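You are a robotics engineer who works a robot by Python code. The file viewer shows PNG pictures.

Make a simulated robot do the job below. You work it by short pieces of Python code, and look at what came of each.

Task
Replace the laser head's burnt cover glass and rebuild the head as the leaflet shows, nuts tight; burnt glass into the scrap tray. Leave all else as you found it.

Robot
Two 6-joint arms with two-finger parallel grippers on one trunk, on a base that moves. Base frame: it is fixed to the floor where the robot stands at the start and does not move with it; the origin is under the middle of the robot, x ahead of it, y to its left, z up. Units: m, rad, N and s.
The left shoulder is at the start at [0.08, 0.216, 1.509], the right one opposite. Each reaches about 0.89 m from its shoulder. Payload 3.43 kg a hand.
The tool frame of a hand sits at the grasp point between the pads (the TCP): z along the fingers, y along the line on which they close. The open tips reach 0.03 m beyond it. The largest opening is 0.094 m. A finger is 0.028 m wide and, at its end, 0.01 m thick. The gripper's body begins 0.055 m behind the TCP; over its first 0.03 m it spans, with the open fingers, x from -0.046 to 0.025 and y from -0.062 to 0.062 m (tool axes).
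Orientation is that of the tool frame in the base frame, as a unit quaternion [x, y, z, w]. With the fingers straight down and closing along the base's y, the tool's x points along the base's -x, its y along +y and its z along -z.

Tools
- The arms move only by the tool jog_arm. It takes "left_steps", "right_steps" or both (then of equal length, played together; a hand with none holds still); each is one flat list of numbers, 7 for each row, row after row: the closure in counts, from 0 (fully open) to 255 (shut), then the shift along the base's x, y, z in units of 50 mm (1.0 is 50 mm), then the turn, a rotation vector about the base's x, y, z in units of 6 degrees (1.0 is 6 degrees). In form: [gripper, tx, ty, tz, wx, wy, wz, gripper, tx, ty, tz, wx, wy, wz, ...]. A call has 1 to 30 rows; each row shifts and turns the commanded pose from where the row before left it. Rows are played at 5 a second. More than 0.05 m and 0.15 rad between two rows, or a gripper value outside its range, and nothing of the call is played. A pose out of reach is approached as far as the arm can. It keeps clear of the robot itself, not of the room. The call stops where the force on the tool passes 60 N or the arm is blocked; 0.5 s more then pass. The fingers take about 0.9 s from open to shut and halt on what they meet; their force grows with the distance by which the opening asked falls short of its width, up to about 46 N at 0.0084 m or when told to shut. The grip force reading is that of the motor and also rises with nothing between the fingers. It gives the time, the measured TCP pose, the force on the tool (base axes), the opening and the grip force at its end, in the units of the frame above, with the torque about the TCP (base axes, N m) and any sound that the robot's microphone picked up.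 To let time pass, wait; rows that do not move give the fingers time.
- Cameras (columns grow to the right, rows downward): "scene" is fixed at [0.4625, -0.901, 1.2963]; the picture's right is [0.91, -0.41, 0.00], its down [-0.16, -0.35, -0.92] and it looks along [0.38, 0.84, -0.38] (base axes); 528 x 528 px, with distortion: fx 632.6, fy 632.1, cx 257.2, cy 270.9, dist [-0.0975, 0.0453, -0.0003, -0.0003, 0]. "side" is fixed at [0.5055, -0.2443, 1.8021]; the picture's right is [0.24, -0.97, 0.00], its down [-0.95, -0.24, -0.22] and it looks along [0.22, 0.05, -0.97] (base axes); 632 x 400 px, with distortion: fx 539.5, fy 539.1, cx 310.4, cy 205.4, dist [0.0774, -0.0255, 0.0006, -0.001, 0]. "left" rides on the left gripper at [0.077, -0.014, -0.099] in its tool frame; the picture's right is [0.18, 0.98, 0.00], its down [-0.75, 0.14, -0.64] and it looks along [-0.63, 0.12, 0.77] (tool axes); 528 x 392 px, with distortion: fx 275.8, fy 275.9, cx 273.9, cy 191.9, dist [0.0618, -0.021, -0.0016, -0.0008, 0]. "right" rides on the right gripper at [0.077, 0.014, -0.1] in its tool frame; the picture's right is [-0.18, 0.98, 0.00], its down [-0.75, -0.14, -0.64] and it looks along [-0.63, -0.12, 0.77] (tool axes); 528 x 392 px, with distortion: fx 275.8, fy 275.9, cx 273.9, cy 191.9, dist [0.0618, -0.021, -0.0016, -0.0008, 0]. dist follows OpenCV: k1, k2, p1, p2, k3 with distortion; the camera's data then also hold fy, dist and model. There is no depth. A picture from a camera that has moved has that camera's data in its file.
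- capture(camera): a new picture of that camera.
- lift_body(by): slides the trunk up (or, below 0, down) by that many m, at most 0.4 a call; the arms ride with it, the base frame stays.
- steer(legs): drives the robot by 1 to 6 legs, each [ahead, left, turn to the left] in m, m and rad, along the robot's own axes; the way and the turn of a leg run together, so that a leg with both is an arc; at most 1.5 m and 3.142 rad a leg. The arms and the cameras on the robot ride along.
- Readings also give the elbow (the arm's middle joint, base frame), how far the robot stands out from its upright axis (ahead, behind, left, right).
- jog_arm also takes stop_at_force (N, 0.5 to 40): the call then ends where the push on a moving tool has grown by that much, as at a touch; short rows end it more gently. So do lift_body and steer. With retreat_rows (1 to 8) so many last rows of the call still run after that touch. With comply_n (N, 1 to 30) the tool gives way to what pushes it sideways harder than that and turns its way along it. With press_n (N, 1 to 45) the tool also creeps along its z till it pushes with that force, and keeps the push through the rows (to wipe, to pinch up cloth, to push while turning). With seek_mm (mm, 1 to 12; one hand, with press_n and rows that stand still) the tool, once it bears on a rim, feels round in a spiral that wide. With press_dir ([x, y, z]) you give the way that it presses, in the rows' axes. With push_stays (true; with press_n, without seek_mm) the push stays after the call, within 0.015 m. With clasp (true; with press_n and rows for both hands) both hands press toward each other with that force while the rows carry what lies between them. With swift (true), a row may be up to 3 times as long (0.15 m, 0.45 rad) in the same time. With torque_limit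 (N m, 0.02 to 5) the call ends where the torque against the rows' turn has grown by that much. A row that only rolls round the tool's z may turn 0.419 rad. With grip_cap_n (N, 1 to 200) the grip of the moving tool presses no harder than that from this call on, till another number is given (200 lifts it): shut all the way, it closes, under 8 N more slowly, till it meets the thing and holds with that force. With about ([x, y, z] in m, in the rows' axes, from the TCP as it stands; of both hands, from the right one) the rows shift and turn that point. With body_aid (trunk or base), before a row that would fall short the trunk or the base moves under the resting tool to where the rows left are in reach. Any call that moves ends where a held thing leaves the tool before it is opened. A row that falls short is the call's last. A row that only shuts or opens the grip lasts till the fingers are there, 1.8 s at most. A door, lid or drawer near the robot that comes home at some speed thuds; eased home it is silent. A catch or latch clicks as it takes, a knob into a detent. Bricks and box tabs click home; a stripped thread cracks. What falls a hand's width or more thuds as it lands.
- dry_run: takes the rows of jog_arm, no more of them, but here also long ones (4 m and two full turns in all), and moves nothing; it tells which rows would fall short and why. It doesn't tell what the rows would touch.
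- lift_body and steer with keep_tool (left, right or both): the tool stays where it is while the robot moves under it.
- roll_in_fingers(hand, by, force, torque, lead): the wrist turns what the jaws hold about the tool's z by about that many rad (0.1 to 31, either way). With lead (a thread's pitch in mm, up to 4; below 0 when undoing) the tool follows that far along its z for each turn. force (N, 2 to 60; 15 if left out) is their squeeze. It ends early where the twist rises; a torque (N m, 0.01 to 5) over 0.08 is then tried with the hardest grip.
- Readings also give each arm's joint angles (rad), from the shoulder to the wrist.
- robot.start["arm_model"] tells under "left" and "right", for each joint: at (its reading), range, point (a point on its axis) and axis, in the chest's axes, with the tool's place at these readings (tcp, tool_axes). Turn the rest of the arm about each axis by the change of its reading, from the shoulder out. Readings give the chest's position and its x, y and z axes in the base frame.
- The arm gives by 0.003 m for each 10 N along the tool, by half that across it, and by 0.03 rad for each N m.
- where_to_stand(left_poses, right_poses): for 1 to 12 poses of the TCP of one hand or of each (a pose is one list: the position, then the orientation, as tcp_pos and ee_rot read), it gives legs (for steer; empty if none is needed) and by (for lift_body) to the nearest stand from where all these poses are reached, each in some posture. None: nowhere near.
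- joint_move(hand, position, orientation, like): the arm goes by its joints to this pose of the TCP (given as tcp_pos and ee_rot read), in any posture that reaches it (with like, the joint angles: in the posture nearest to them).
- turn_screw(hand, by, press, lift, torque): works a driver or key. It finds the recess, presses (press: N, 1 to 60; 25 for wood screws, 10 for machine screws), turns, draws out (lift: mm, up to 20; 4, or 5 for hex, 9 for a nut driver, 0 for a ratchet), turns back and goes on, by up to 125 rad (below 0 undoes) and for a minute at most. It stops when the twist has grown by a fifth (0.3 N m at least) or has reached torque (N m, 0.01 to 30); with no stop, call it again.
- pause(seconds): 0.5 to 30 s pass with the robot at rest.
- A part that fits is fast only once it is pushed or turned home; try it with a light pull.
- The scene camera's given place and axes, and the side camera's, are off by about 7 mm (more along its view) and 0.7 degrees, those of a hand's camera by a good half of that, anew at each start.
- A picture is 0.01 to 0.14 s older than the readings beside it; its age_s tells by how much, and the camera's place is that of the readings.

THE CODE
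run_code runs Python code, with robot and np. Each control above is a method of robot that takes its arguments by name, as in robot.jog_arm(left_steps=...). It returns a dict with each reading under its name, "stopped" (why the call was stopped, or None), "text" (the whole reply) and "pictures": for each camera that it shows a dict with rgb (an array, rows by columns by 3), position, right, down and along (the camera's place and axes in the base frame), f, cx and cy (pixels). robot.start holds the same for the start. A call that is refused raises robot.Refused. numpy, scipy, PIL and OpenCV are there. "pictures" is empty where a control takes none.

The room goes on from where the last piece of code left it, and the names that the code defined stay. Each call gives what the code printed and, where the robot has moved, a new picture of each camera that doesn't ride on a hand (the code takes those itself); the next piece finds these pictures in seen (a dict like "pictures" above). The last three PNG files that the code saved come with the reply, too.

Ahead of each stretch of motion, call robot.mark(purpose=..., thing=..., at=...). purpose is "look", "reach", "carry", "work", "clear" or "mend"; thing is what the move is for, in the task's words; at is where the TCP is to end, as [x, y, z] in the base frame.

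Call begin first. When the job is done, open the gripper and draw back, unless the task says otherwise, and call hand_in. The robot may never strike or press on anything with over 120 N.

Request:
begin()

```text
The code runs in /workdir/runs/start0.
time_s: 0.0
left_tcp_pos: [0.5218, 0.0642, 1.0786]
left_ee_rot: [0.001, 1.0, 0.0, 0.001]
left_contact_force: [0.0, 0.0, -0.2]
left_wrist_torque: [-0.02, -0.01, -0.01]
left_width: 0.0942
left_grip_force: 0.1
left_joint angles: [-0.332, 0.363, 0.0, 1.642, 0.0, -2.004, 0.332]
left_elbow: [0.2331, 0.1663, 1.1835]
right_tcp_pos: [0.5021, -0.3942, 1.0755]
right_ee_rot: [-0.001, 1.0, -0.001, 0.002]
right_contact_force: [0.7, -0.3, 0.3]
right_wrist_torque: [0.03, 0.0, 0.01]
right_width: 0.0941
right_grip_force: 0.1
right_joint angles: [0.398, 0.339, 0.0, 1.676, 0.0, -2.011, -0.398]
right_elbow: [0.2261, -0.2772, 1.1795]
trunk travel left (down, up): [-0.84, 0.0]
robot x, y, heading: [-0.0015, 0.0002, -0.002]
stands out: [0.572, 0.332, 0.304, 0.456]
chest position: [0.0006, -0.0012, 1.5079]
chest axes: [[1.0, 0.0, -0.0002], [0.0, 1.0, 0.0001], [0.0002, -0.0001, 1.0]]
at 0 s; pictures: scene, side
```

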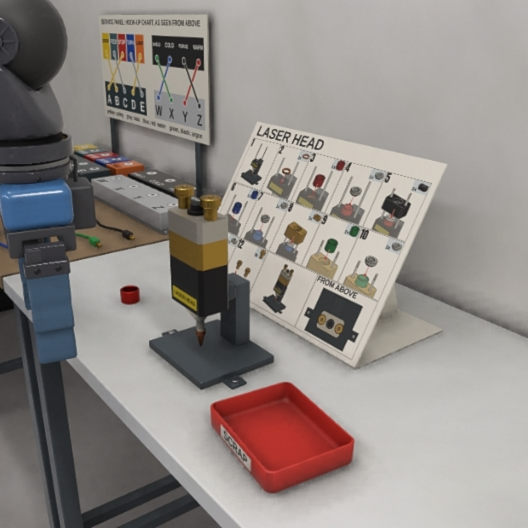

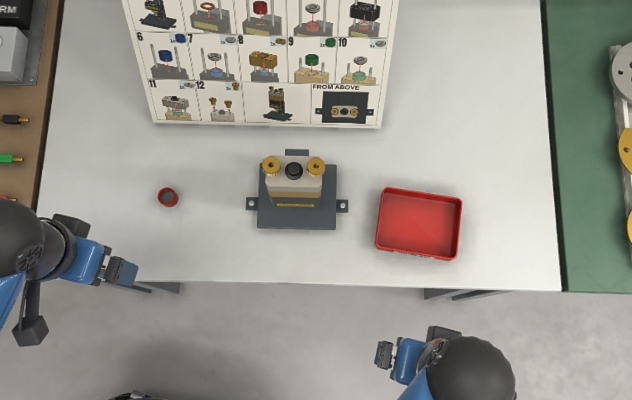

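```python
from PIL import Image
import cv2, json
print(robot.start.keys())
print(robot.start['text'])
print(robot.start['arm_model'])
P={}
for c in ['scene','side','left','right']:
    r=robot.capture(camera=c)
    p=r['pictures'][c]; P[c]=p
    print(c,{k:v for k,v in p.items() if k!='rgb'})
    Image.fromarray(p['rgb']).save(f'{c}0.png')
def crop(p,box,s,name):
    im=Image.fromarray(p['rgb'] if isinstance(p,dict) else p).crop(box)
    im=im.resize((int(im.width*s),int(im.height*s)),Image.BICUBIC); im.save(name)
crop(P['scene'],(210,110,460,380),4.5,'a.png')
crop(P['side'],(110,0,410,135),4.5,'b.png')
crop(P['scene'],(110,170,300,400),5,'c.png')
```

```text
dict_keys(['stopped', 'text', 'time_s', 'left_tcp_pos', 'left_ee_rot', 'left_contact_force', 'left_wrist_torque', 'left_width', 'left_grip_force', 'left_joint angles', 'left_elbow', 'right_tcp_pos', 'right_ee_rot', 'right_contact_force', 'right_wrist_torque', 'right_width', 'right_grip_force', 'right_joint angles', 'right_elbow', 'trunk travel left (down, up)', 'robot x, y, heading', 'stands out', 'chest position', 'chest axes', 'pictures', 'arm_model'])
time_s: 0.0
left_tcp_pos: [0.5218, 0.0642, 1.0786]
left_ee_rot: [0.001, 1.0, 0.0, 0.001]
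left_contact_force: [0.0, 0.0, -0.2]
left_wrist_torque: [-0.02, -0.01, -0.01]
left_width: 0.0942
left_grip_force: 0.1
left_joint angles: [-0.332, 0.363, 0.0, 1.642, 0.0, -2.004, 0.332]
left_elbow: [0.2331, 0.1663, 1.1835]
right_tcp_pos: [0.5021, -0.3942, 1.0755]
right_ee_rot: [-0.001, 1.0, -0.001, 0.002]
right_contact_force: [0.7, -0.3, 0.3]
right_wrist_torque: [0.03, 0.0, 0.01]
right_width: 0.0941
right_grip_force: 0.1
right_joint angles: [0.398, 0.339, 0.0, 1.676, 0.0, -2.011, -0.398]
right_elbow: [0.2261, -0.2772, 1.1795]
trunk travel left (down, up): [-0.84, 0.0]
robot x, y, heading: [-0.0015, 0.0002, -0.002]
stands out: [0.572, 0.332, 0.304, 0.456]
chest position: [0.0006, -0.0012, 1.5079]
chest axes: [[1.0, 0.0, -0.0002], [0.0, 1.0, 0.0001], [0.0002, -0.0001, 1.0]]
{'left': {'at': [-0.33109, 0.3625, 0.0, 1.64166, 0.0, -2.00399, 0.33109], 'range': [[-1.8675, 1.8675], [-1.15192, 2.16421], [0.0, 0.0], [0.03491, 2.56563], [-2.86234, 2.86234], [-2.00713, 2.00713], [-3.00197, 3.00197]], 'point': [[0.0796, 0.2157, 0.1021], [0.0796, 0.2157, 0.0002], [0.1161, 0.2032, -0.1014], [0.234, 0.1627, -0.3255], [0.3359, 0.1277, -0.3164], [0.5212, 0.064, -0.2257], [0.5212, 0.064, -0.2957]], 'axis': [[-0.0002, 0.0001, 1.0], [-0.325, -0.9457, 0.0], [0.0, 0.0, 0.0], [-0.325, -0.9457, 0.0], [-0.8582, 0.2949, -0.4201], [-0.325, -0.9457, -0.0001], [-0.0003, 0.0, 1.0]], 'slides': [False, False, False, False, False, False, False], 'tcp': [0.5213, 0.064, -0.4307], 'tool_axes': [[-1.0, 0.0, -0.0003], [0.0, 1.0, 0.0], [0.0003, 0.0, -1.0]]}, 'right': {'at': [0.39846, 0.33807, 0.0, 1.67517, -0.00017, -2.00992, -0.39846], 'range': [[-1.8675, 1.8675], [-1.15192, 2.16421], [0.0, 0.0], [0.03491, 2.56563], [-2.86234, 2.86234], [-2.00713, 2.00713], [-3.00197, 3.00197]], 'point': [[0.0796, -0.2155, 0.1021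], [0.0796, -0.2155, 0.0002], [0.1129, -0.2295, -0.1023], [0.2227, -0.2757, -0.3294], [0.3219, -0.3175, -0.3193], [0.5018, -0.3932, -0.2268], [0.502, -0.3933, -0.2968]], 'axis': [[0.0002, -0.0001, -1.0], [-0.388, -0.9217, 0.0], [0.0, 0.0, 0.0], [-0.388, -0.9217, 0.0], [0.8328, -0.3506, 0.4283], [-0.388, -0.9216, 0.0001], [0.0031, -0.0014, -1.0]], 'slides': [False, False, False, False, False, False, False], 'tcp': [0.5024, -0.3935, -0.4318], 'tool_axes': [[-1.0, 0.0001, -0.0031], [0.0001, 1.0, -0.0014], [0.0031, -0.0014, -1.0]]}}
scene {'position': array([ 0.4625, -0.901 ,  1.2963]), 'right': array([ 0.9138, -0.4063,  0.    ]), 'down': array([-0.1552, -0.349 , -0.9242]), 'along': array([ 0.3755,  0.8445, -0.382 ]), 'f': 632.6, 'cx': 257.2, 'cy': 270.9, 'fy': 632.1, 'dist': array([-0.0975,  0.0453, -0.0003, -0.0003,  0.    ]), 'model': 'radial', 'age_s': 0.053}
side {'position': array([ 0.5055, -0.2443,  1.8021]), 'right': array([ 0.2424, -0.9702,  0.    ]), 'down': array([-0.9457, -0.2362, -0.2235]), 'along': array([ 0.2168,  0.0542, -0.9747]), 'f': 539.5, 'cx': 310.4, 'cy': 205.4, 'fy': 539.1, 'dist': array([ 0.0774, -0.0255,  0.0006, -0.001 ,  0.    ]), 'model': 'radial', 'age_s': 0.074}
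left {'position': array([0.4441, 0.0474, 1.1766]), 'right': array([-1.823e-01,  9.832e-01, -4.000e-04]), 'down': array([0.7534, 0.1401, 0.6425]), 'along': array([ 0.6318,  0.1168, -0.7663]), 'f': 275.8, 'cx': 273.9, 'cy': 191.9, 'fy': 275.9, 'dist': array([ 0.0618, -0.021 , -0.0016, -0.0008,  0.    ]), 'model': 'radial', 'age_s': 0.019}
right {'position': array([ 0.4245, -0.3784,  1.1754]), 'right': array([1.839e-01, 9.830e-01, 3.000e-04]), 'down': array([ 0.7502, -0.1405,  0.6462]), 'along': array([ 0.6351, -0.1186, -0.7632]), 'f': 275.8, 'cx': 273.9, 'cy': 191.9, 'fy': 275.9, 'dist': array([ 0.0618, -0.021 , -0.0016, -0.0008,  0.    ]), 'model': 'radial', 'age_s': 0.019}
at 0 s; pictures: a.png, b.png, c.png
```

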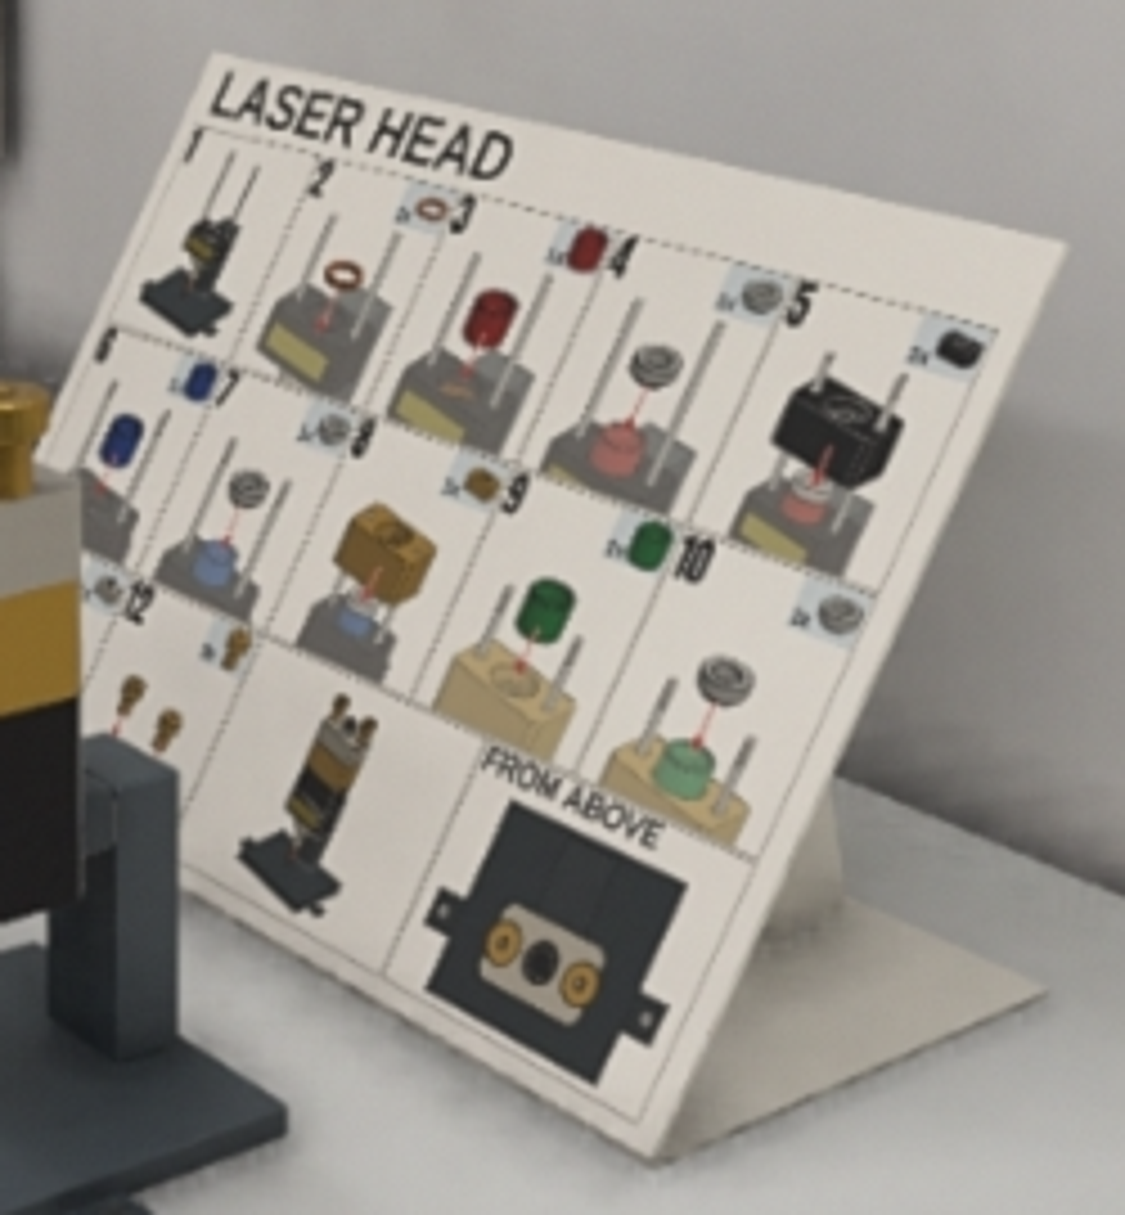

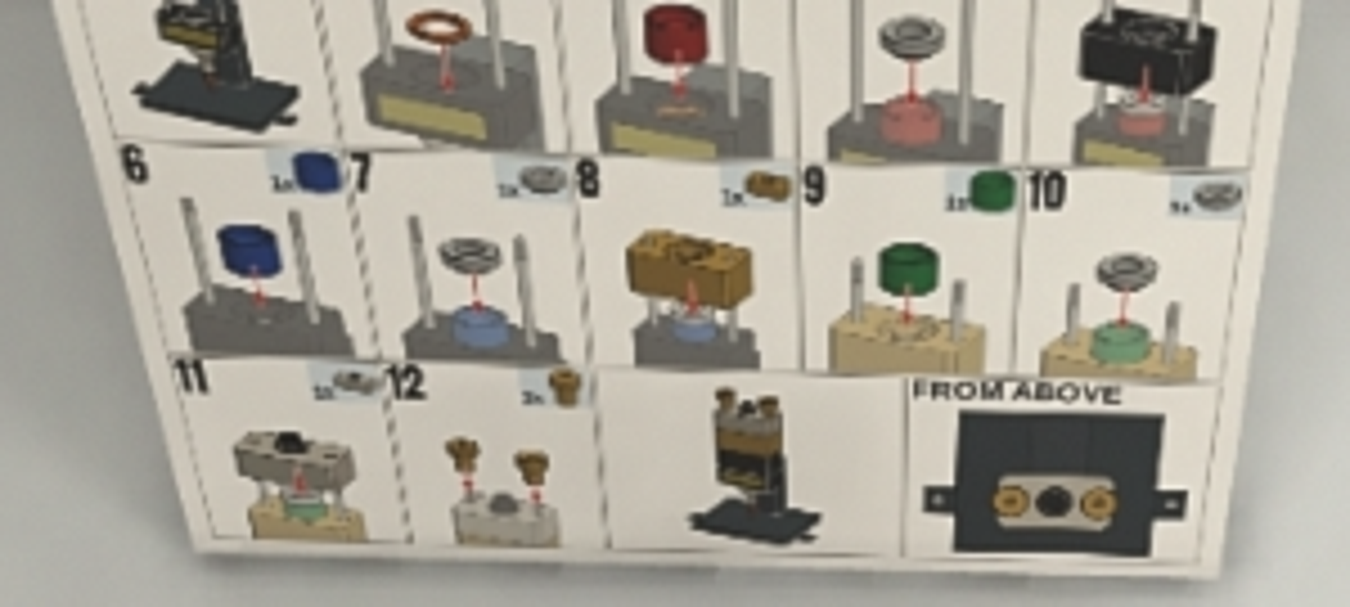

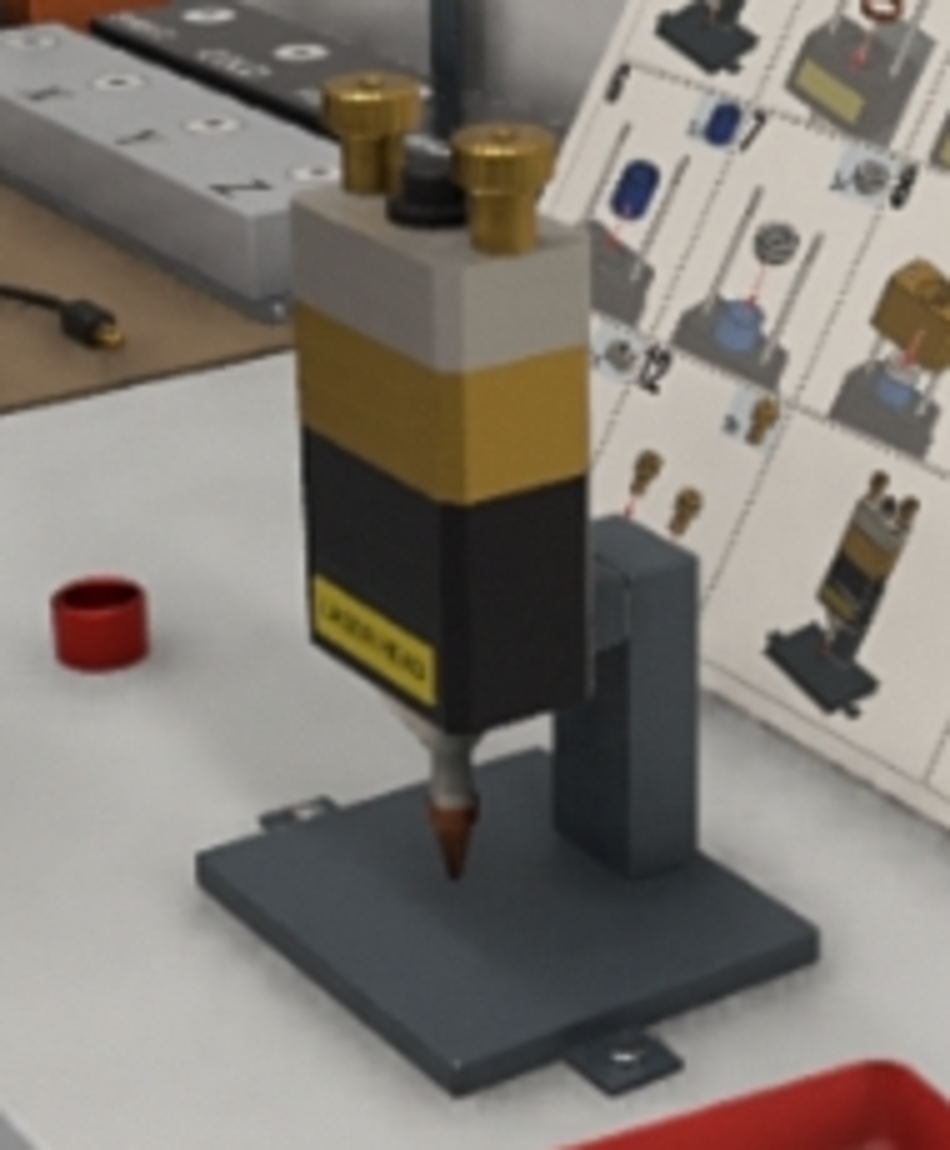

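```python
crop(P['left'],(0,0,528,392),2.5,'a.png')
crop(P['right'],(0,0,528,392),2.5,'b.png')
crop(P['side'],(140,130,480,280),4.5,'c.png')
```

```text
at 0 s; pictures: a.png, b.png, c.png
```

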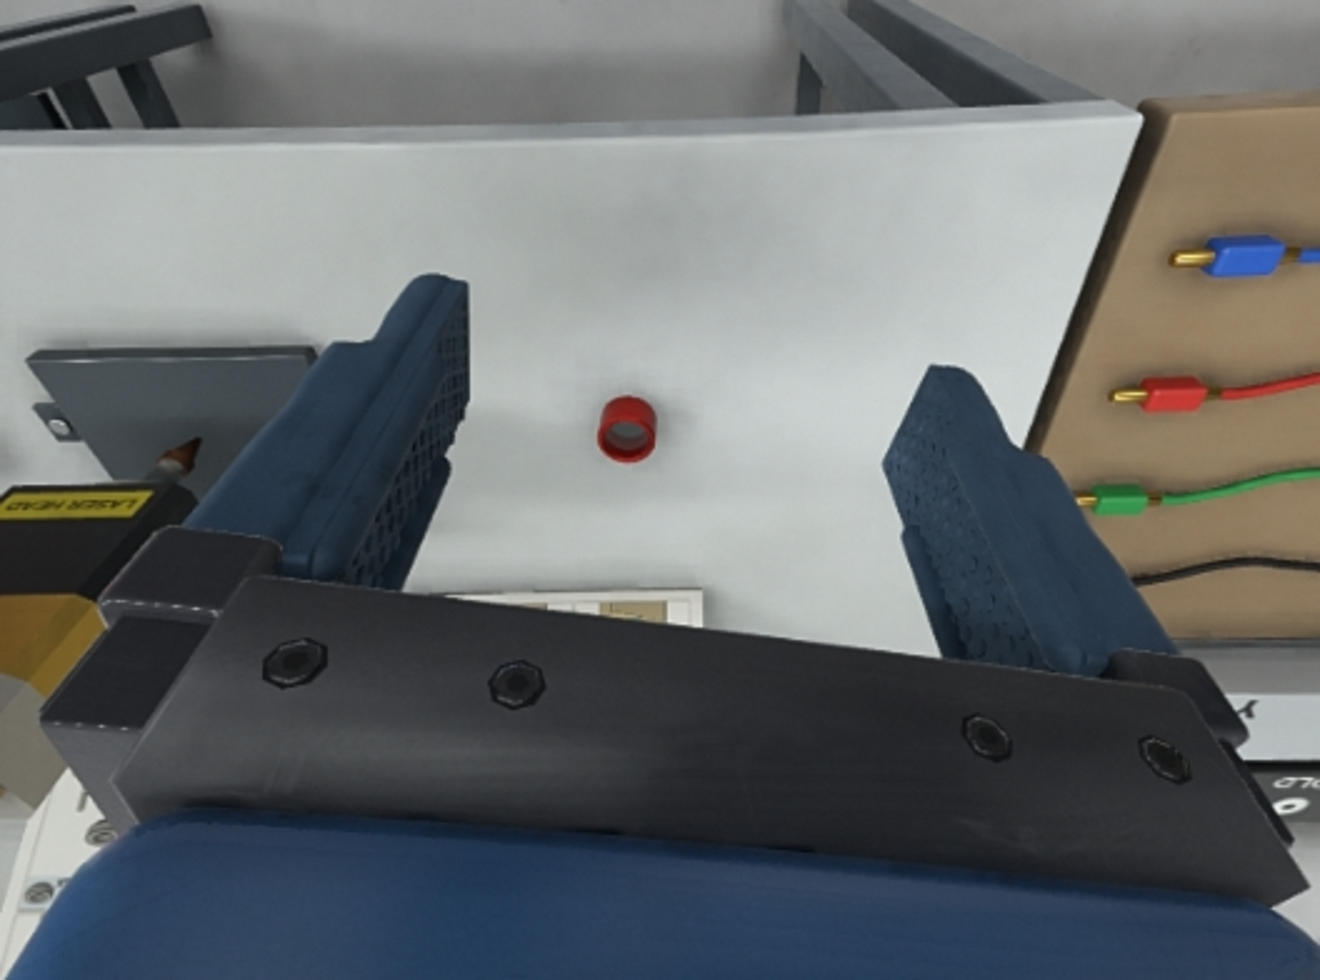

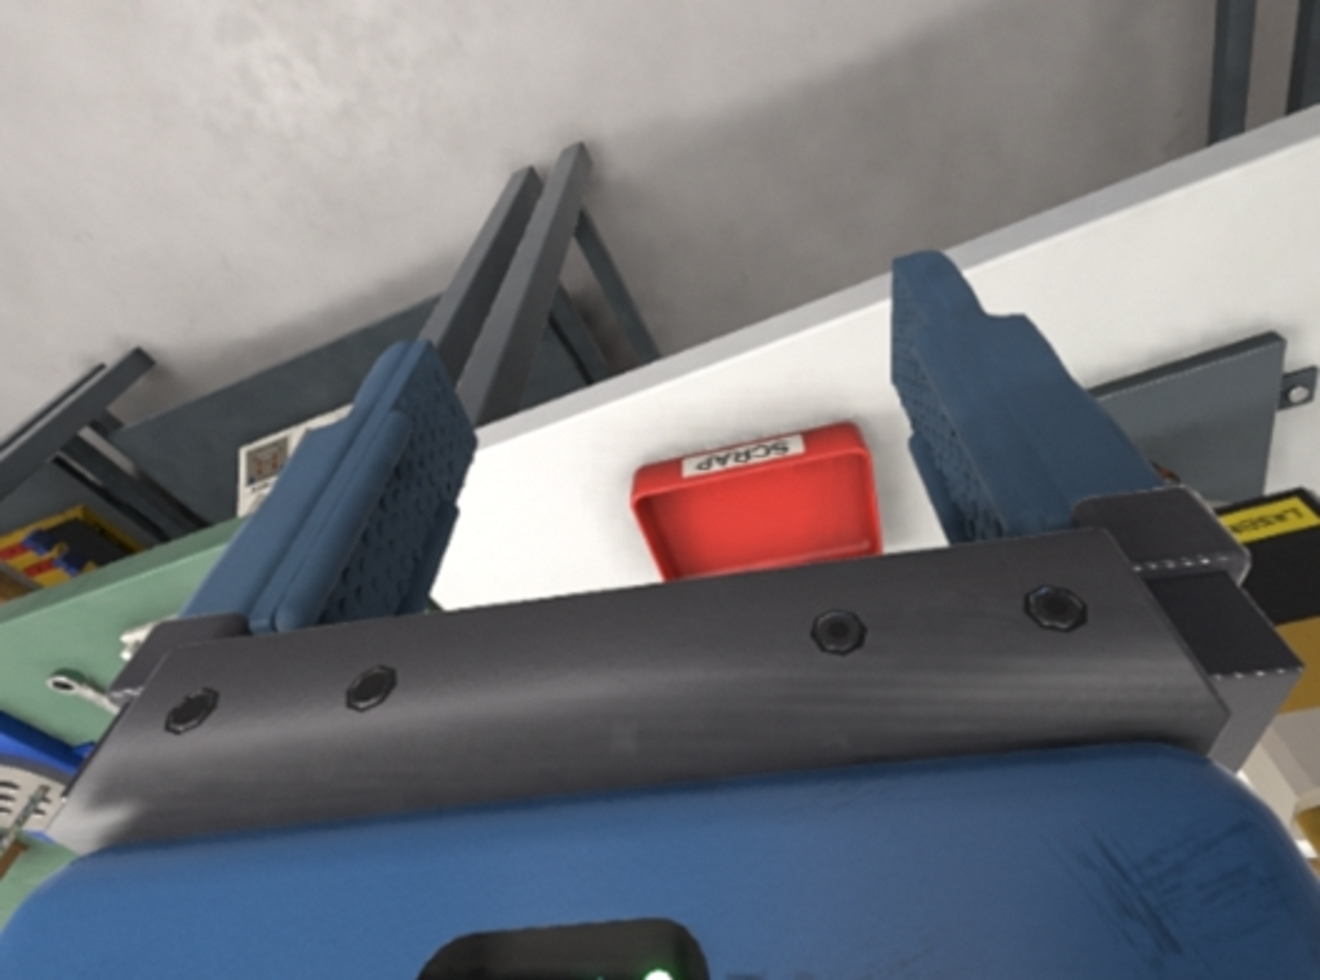

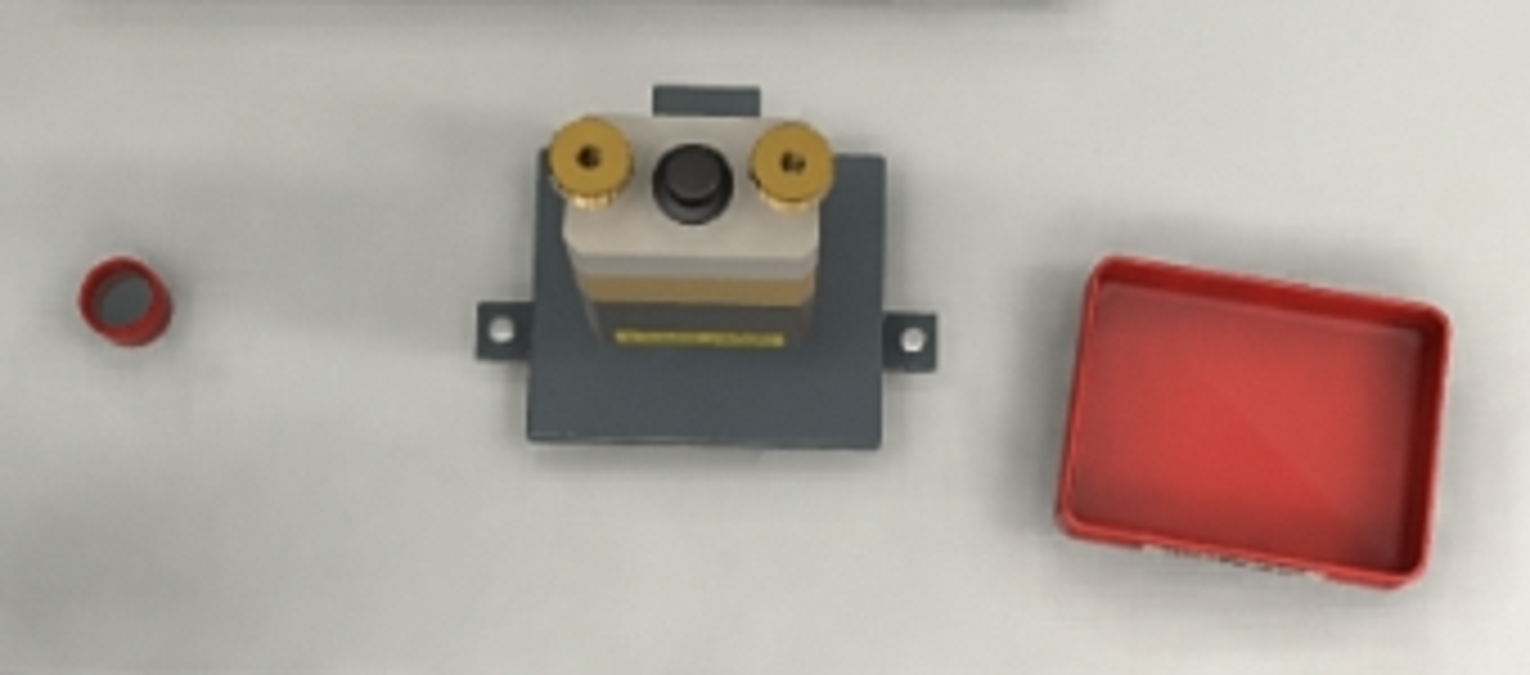

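```python
from scipy.spatial.transform import Rotation as Rot
from scipy.optimize import least_squares
np.set_printoptions(precision=4,suppress=True)
def K(p): return np.array([[p['f'],0,p['cx']],[0,p['fy'],p['cy']],[0,0,1.]])
def Rm(p): return np.array([p['right'],p['down'],p['along']])
def ray(p,uv):
    x=cv2.undistortPoints(np.array([[uv]],float),K(p),np.array(p['dist']))[0,0]
    d=Rm(p).T@np.array([x[0],x[1],1]); return np.array(p['position']),d/np.linalg.norm(d)
def proj(p,X):
    X=np.atleast_2d(np.array(X,float)); Xc=(X-p['position'])@Rm(p).T
    return cv2.projectPoints(Xc,np.zeros(3),np.zeros(3),K(p),np.array(p['dist']))[0][:,0]
def onz(p,uv,z):
    o,d=ray(p,uv); return o+d*(z-o[2])/d[2]
def tri(*a):
    A=np.zeros((3,3));b=np.zeros(3);rs=[ray(p,uv) for p,uv in a]
    for o,d in rs:
        M=np.eye(3)-np.outer(d,d);A+=M;b+=M@o
    X=np.linalg.solve(A,b)
    return X,[round(float(np.linalg.norm(np.cross(X-o,d))),4) for o,d in rs]
def cap(c,n=1):
    acc=0
    for i in range(n):
        p=robot.capture(camera=c)['pictures'][c]; acc=acc+p['rgb'].astype(float)
    p=dict(p); p['rgb']=np.clip(acc/n+.5,0,255).astype(np.uint8); return p
a=cap('scene');b=cap('scene');print(np.abs(a['rgb'].astype(int)-b['rgb']).mean())
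for c in P: P[c]=cap(c,6)
P0=dict(P)
def un(box,s,x,y): return (box[0]+(x+.5)/s-.5,box[1]+(y+.5)/s-.5)
sc=lambda x,y:un((110,170),5,x,y); sd=lambda x,y:un((140,130),4.5,x,y); hh=lambda x,y:un((0,0),2.5,x,y)
print('nutL',tri((P['scene'],sc(370,85)),(P['side'],sd(589,157))))
print('nutR',tri((P['scene'],sc(503,137)),(P['side'],sd(793,162))))
print('boltR',tri((P['scene'],sc(626,1055)),(P['side'],sd(912,339))))
print('boltL',tri((P['scene'],sc(305,810)),(P['side'],sd(501,329))))
print('boltL',tri((P['scene'],sc(305,810)),(P['side'],sd(501,329)),(P['right'],hh(1298,394))))
print('boltR',tri((P['scene'],sc(626,1055)),(P['side'],sd(912,339)),(P['left'],hh(58,427))))
print('red top',tri((P['scene'],sc(99,596)),(P['side'],sd(122,298)),(P['left'],hh(627,438))))
print('cornerFL',tri((P['scene'],sc(197,853)),(P['side'],sd(529,438)),(P['left'],hh(312,360))))
print('cornerFR',tri((P['scene'],sc(457,1066)),(P['side'],sd(880,446)),(P['left'],hh(27,360))))
# leaflet
src=np.float32([un((210,110),4.5,*q) for q in [(213,52),(1068,244),(650,1160)]]+[(0,0)])
crop(P['scene'],(240,120,350,230),10,'a.png')
crop(P['scene'],(320,150,440,290),9,'b.png')
crop(P['side'],(130,0,290,125),9,'c.png')
```

```text
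0.79998971724824
nutL (array([ 0.7031, -0.136 ,  1.0865]), [0.0045, 0.0045])
nutR (array([ 0.7171, -0.1971,  1.0866]), [0.0042, 0.0042])
boltR (array([ 0.7269, -0.2461,  0.8512]), [0.0049, 0.0049])
boltL (array([ 0.6896, -0.0855,  0.8535]), [0.0057, 0.0057])
boltL (array([ 0.6908, -0.089 ,  0.8541]), [0.0077, 0.0049, 0.0055])
boltR (array([ 0.7277, -0.2474,  0.8559]), [0.0076, 0.0029, 0.005])
red top (array([0.6639, 0.0568, 0.8735]), [0.0083, 0.0035, 0.0049])
cornerFL (array([ 0.6523, -0.1079,  0.8611]), [0.0079, 0.0026, 0.0068])
cornerFR (array([ 0.6823, -0.244 ,  0.8606]), [0.0065, 0.0022, 0.0046])
at 0 s; pictures: a.png, b.png, c.png
```

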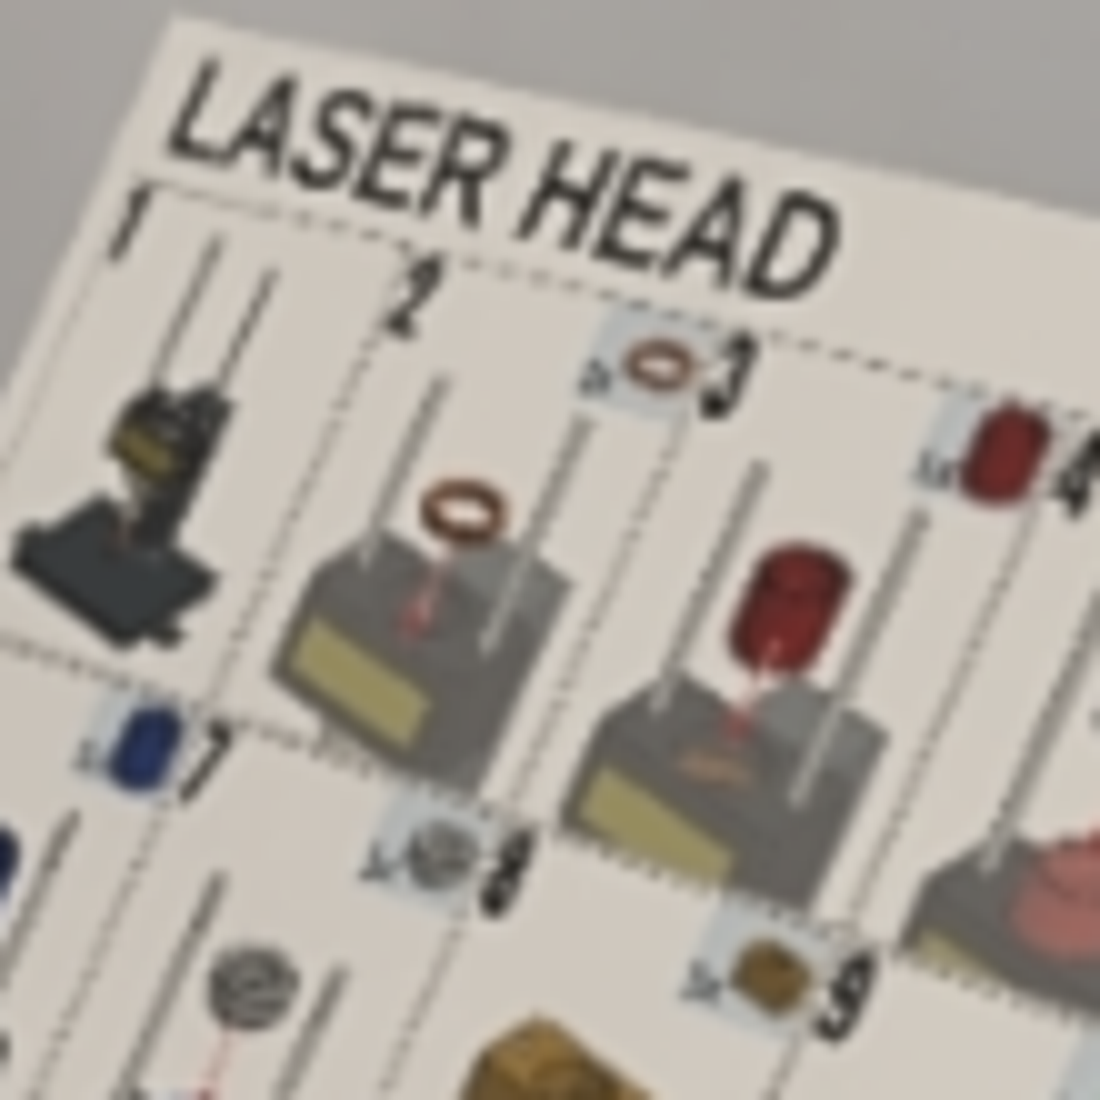

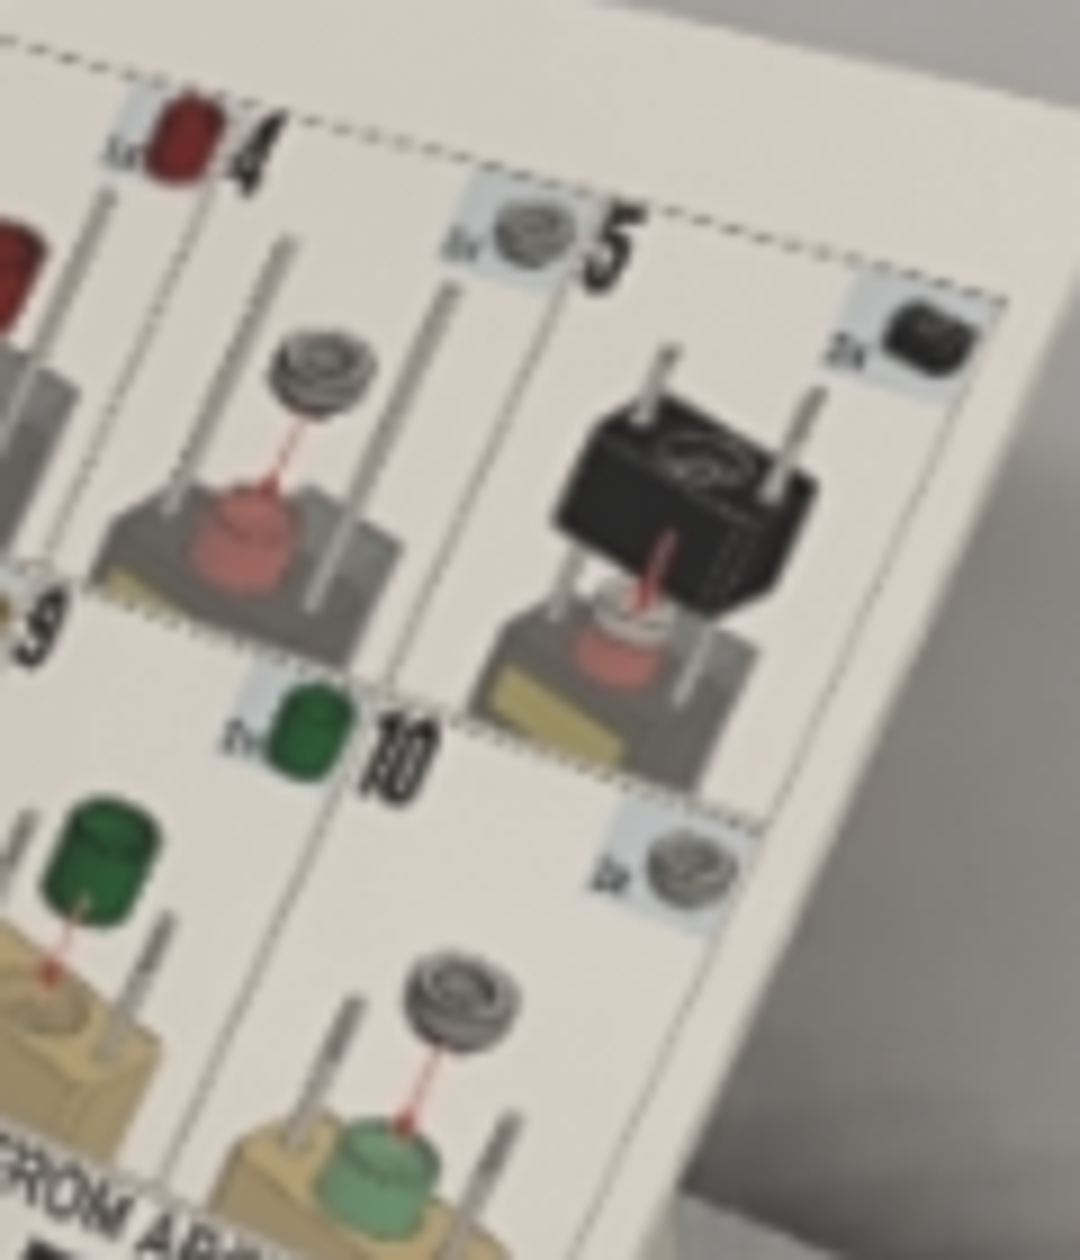

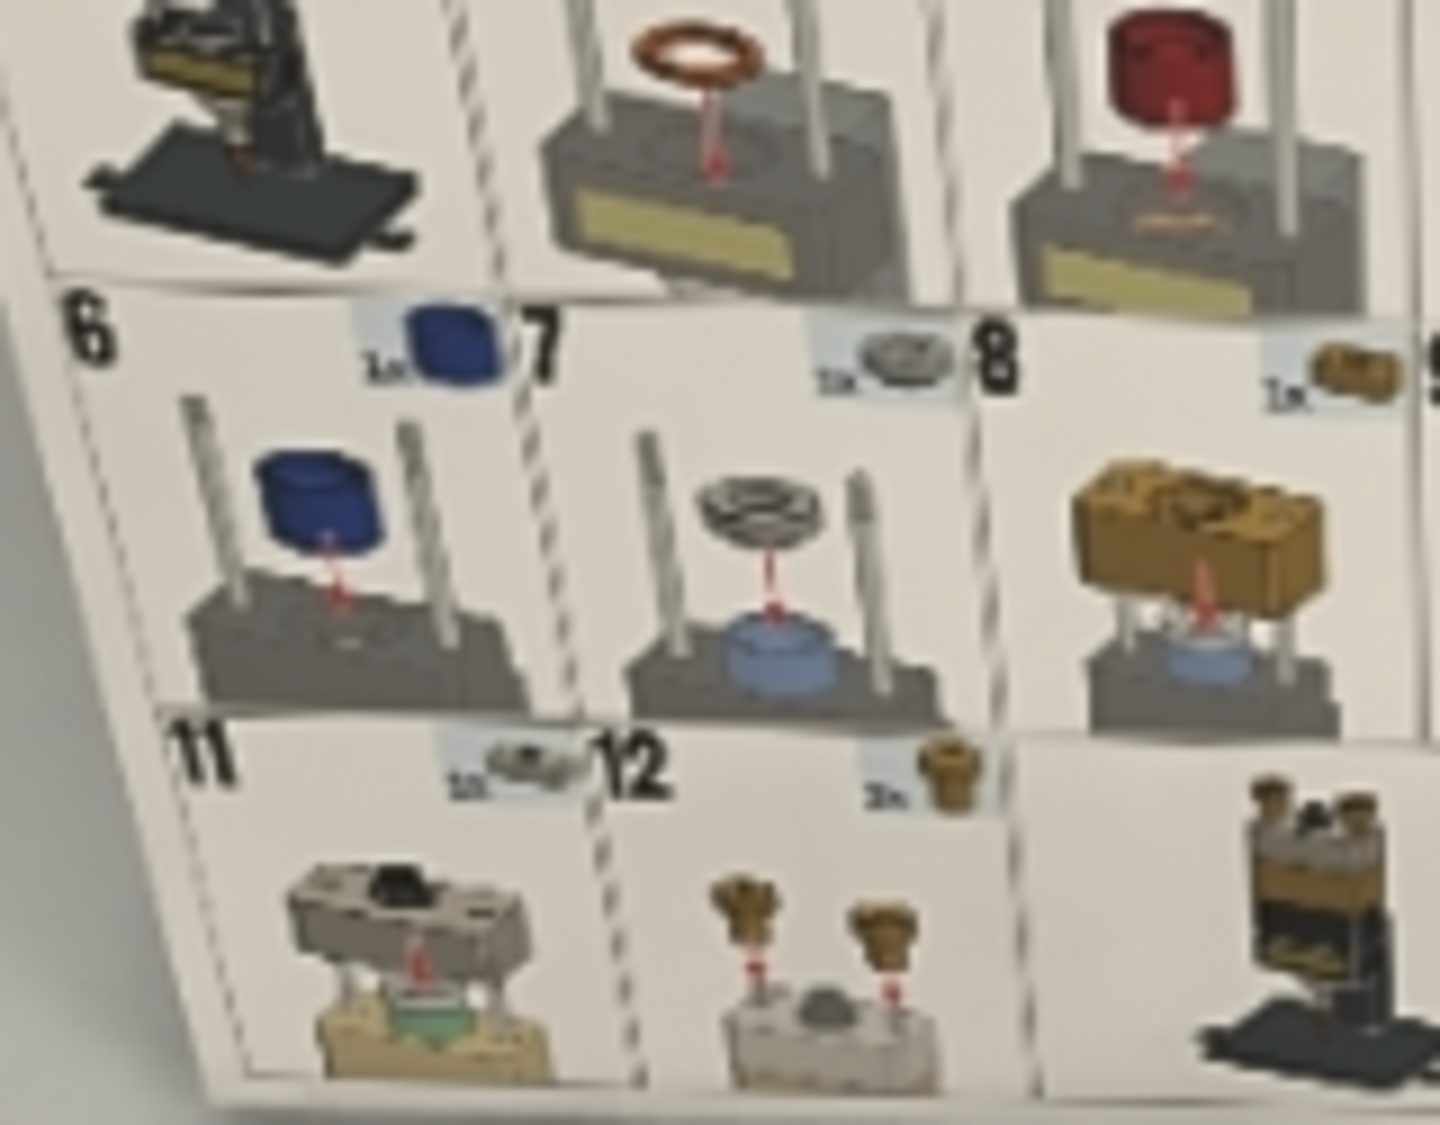

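```python
AM=robot.start['arm_model']
def fk(h,q):
    m=AM[h];R=np.eye(3);t=np.zeros(3);pts=[]
    for i in range(7):
        a=np.array(m['axis'][i]);p=np.array(m['point'][i]);pts.append(R@p+t)
        if np.linalg.norm(a)<.5: continue
        Ri=Rot.from_rotvec(a/np.linalg.norm(a)*(q[i]-m['at'][i])).as_matrix()
        t=t+R@(p-Ri@p);R=R@Ri
    return R@np.array(m['tcp'])+t,R@np.array(m['tool_axes']).T,pts
def ik(h,p,R,q0=None):
    m=AM[h];idx=[0,1,3,4,5,6];rg=np.array(m['range'])[idx]
    q0=np.array(m['at'] if q0 is None else q0)[idx]
    def f(x):
        q=np.insert(x,2,0);pp,RR,_=fk(h,q)
        return np.r_[pp-p,0.2*Rot.from_matrix(RR@R.T).as_rotvec()]
    s=least_squares(f,np.clip(q0,rg[:,0]+1e-3,rg[:,1]-1e-3),bounds=(rg[:,0],rg[:,1]))
    return np.insert(s.x,2,0),np.linalg.norm(s.fun)
Rz=lambda d:Rot.from_euler('z',d,degrees=True).as_matrix()
Ry=lambda d:Rot.from_euler('y',d,degrees=True).as_matrix()
RD=np.diag([-1.,1,-1])
def ori(az,tilt,top=False): # fingers lean toward azimuth az
    return Rz(az)@Ry(-tilt)@RD@(Rz(180) if top else np.eye(3))
H0=np.array([0.710,-0.167,0]);YAW=12.9
toH=lambda X:Rz(-YAW)@(np.array(X)-H0)
for n,uv in dict(edgeL=(140,280),edgeR=(560,291),leafL=(153,123),leafR=(381,128),tabL=(38,200),glass=(168,198)).items():
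    print(n,toH(onz(P['side'],uv,0.851)))
for q in [(1100,255),(1452,305),(1420,582),(1060,530)]: print('tray',toH(onz(P['side'],sd(*q),0.875)))
def test(h,ub,vb,dz,L):
    q=None
    for n,p,R in L:
        q,e=ik(h,np.array(p)-[ub,vb,1.509+dz],R,q);print(' ',h,n,q.round(2),round(e,4))
for ub,vb,dz in [(-0.61,0,0),(-0.61,0,-.12)]:
    print(ub,vb,dz)
    test('right',ub,vb,dz,[('nutR',(0,-.032,1.10),ori(0,0)),('nutRup',(0,-.032,1.135),ori(0,0)),('nutLup',(0,.032,1.135),ori(0,0)),('nuttab',(-.08,-.11,.895),ori(0,0)),('A',(0,0,.99),ori(0,40)),('Aup',(0,0,1.13),ori(0,40)),('Atab',(0.08,-.2,.88),ori(0,40)),('B0',(0,-.1,1.1),ori(90,20,1)),('B',(0,-.02,.98),ori(90,55,1)),('Bup',(0,-.02,1.12),ori(90,55,1)),('tray',(-.04,-.22,.88),ori(90,55,1))])
    test('left',ub,vb,dz,[('nutL',(0,.032,1.10),ori(0,0)),('B0',(0,.1,1.1),ori(-90,20,1)),('B',(0,.02,.98),ori(-90,55,1)),('Bup',(0,.02,1.12),ori(-90,55,1)),('glass',(0,.25,.88),ori(-90,55,1)),('glass',(0,.25,.88),ori(-50,55,1)),('tray',(-.04,-.2,.88),ori(-55,55,1))])
crop(P['side'],(0,190,160,360),7,'a.png')
crop(P['side'],(360,315,480,400),9,'b.png')
crop(P['scene'],(0,120,130,380),4.5,'c.png')
```

```text
edgeL [-0.1374  0.2679  0.851 ]
edgeR [-0.141  -0.4575  0.851 ]
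leafL [0.1529 0.2701 0.851 ]
leafR [ 0.1523 -0.1542  0.851 ]
tabL [0.0019 0.4594 0.851 ]
glass [0.0101 0.2317 0.851 ]
tray [ 0.0334 -0.1556  0.875 ]
tray [ 0.0157 -0.2925  0.875 ]
tray [-0.0934 -0.2755  0.875 ]
tray [-0.0764 -0.139   0.875 ]
-0.61 0 0
  right nutR [-0.33  0.65  0.    1.24  0.   -1.88  0.33] 0.0
  right nutRup [-0.33  0.67  0.    1.3   0.   -1.98  0.33] 0.0
  right nutLup [-0.44  0.75  0.    1.16  0.   -1.91  0.44] 0.0
  right nuttab [-0.23  0.33  0.    1.11  0.   -1.44  0.23] 0.0
  right A [-0.5   0.28  0.    1.34 -0.37 -1.01  0.6 ] 0.0
  right Aup [-0.5   0.33  0.    1.7  -0.32 -1.41  0.45] 0.0
  right Atab [-0.03  0.52  0.    0.59 -0.05 -0.41  0.07] 0.0
  right B0 [-0.09  0.55  0.    1.37  0.36 -1.87  1.77] 0.0
  right B [-0.05  0.63  0.    0.6   1.   -1.34  1.31] 0.0
  right Bup [-0.05  0.52  0.    1.24  0.96 -1.64  1.76] 0.0
  right tray [ 0.33  0.69  0.    0.22  0.89 -1.31  0.85] 0.0323
  left nutL [-0.33  0.65  0.    1.24  0.   -1.88  0.33] 0.0
  left B0 [-0.09  0.55  0.    1.37  0.36 -1.87  1.77] 0.0
  left B [-0.05  0.63  0.    0.59  1.   -1.34  1.31] 0.0
  left Bup [-0.05  0.52  0.    1.24  0.96 -1.64  1.76] 0.0
  left glass [ 0.35  0.73  0.    0.22  0.87 -1.26  0.88] 0.0571
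  left glass [ 0.37  0.58  0.    0.31  1.22 -0.97  1.11] 0.0
  left tray [-0.62  0.66  0.    0.22  1.73 -0.25  1.2 ] 0.0183
-0.61 0 -0.12
  right nutR [-0.33  0.73  0.    1.4   0.   -2.01  0.33] 0.0398
  right nutRup [-0.33  0.76  0.    1.43  0.   -2.01  0.33] 0.0576
  right nutLup [-0.44  0.88  0.    1.23  0.   -2.01  0.44] 0.042
  right nuttab [-0.23  0.31  0.    1.52  0.   -1.83  0.23] 0.0
  right A [-0.5   0.31  0.    1.66 -0.32 -1.35  0.46] 0.0
  right Aup [-0.5   0.49  0.    1.87 -0.31 -1.72  0.34] 0.0
  right Atab [-0.03  0.35  0.    1.26 -0.03 -0.91  0.04] 0.0
  right B0 [-0.08  0.63  0.    1.56  0.44 -2.01  1.89] 0.031
  right B [-0.05  0.52  0.    1.19  0.96 -1.6   1.71] 0.0
  right Bup [-0.05  0.61  0.    1.48  1.01 -1.82  2.03] 0.0
  right tray [ 0.34  0.53  0.    0.84  0.9  -1.73  1.21] 0.0
  left nutL [-0.33  0.73  0.    1.4   0.   -2.01  0.33] 0.0398
  left B0 [-0.08  0.63  0.    1.56  0.44 -2.01  1.89] 0.0309
  left B [-0.05  0.52  0.    1.19  0.96 -1.6   1.71] 0.0
  left Bup [-0.05  0.61  0.    1.48  1.   -1.82  2.03] 0.0
  left glass [ 0.36  0.86  0.    0.22  0.87 -1.55  0.97] 0.0039
  left glass [ 0.41  0.85  0.    0.03  1.21 -1.21  1.09] 0.0613
  left tray [-0.57  0.87  0.    0.03  1.65 -0.43  1.26] 0.0564
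at 0 s; pictures: a.png, b.png, c.png
```

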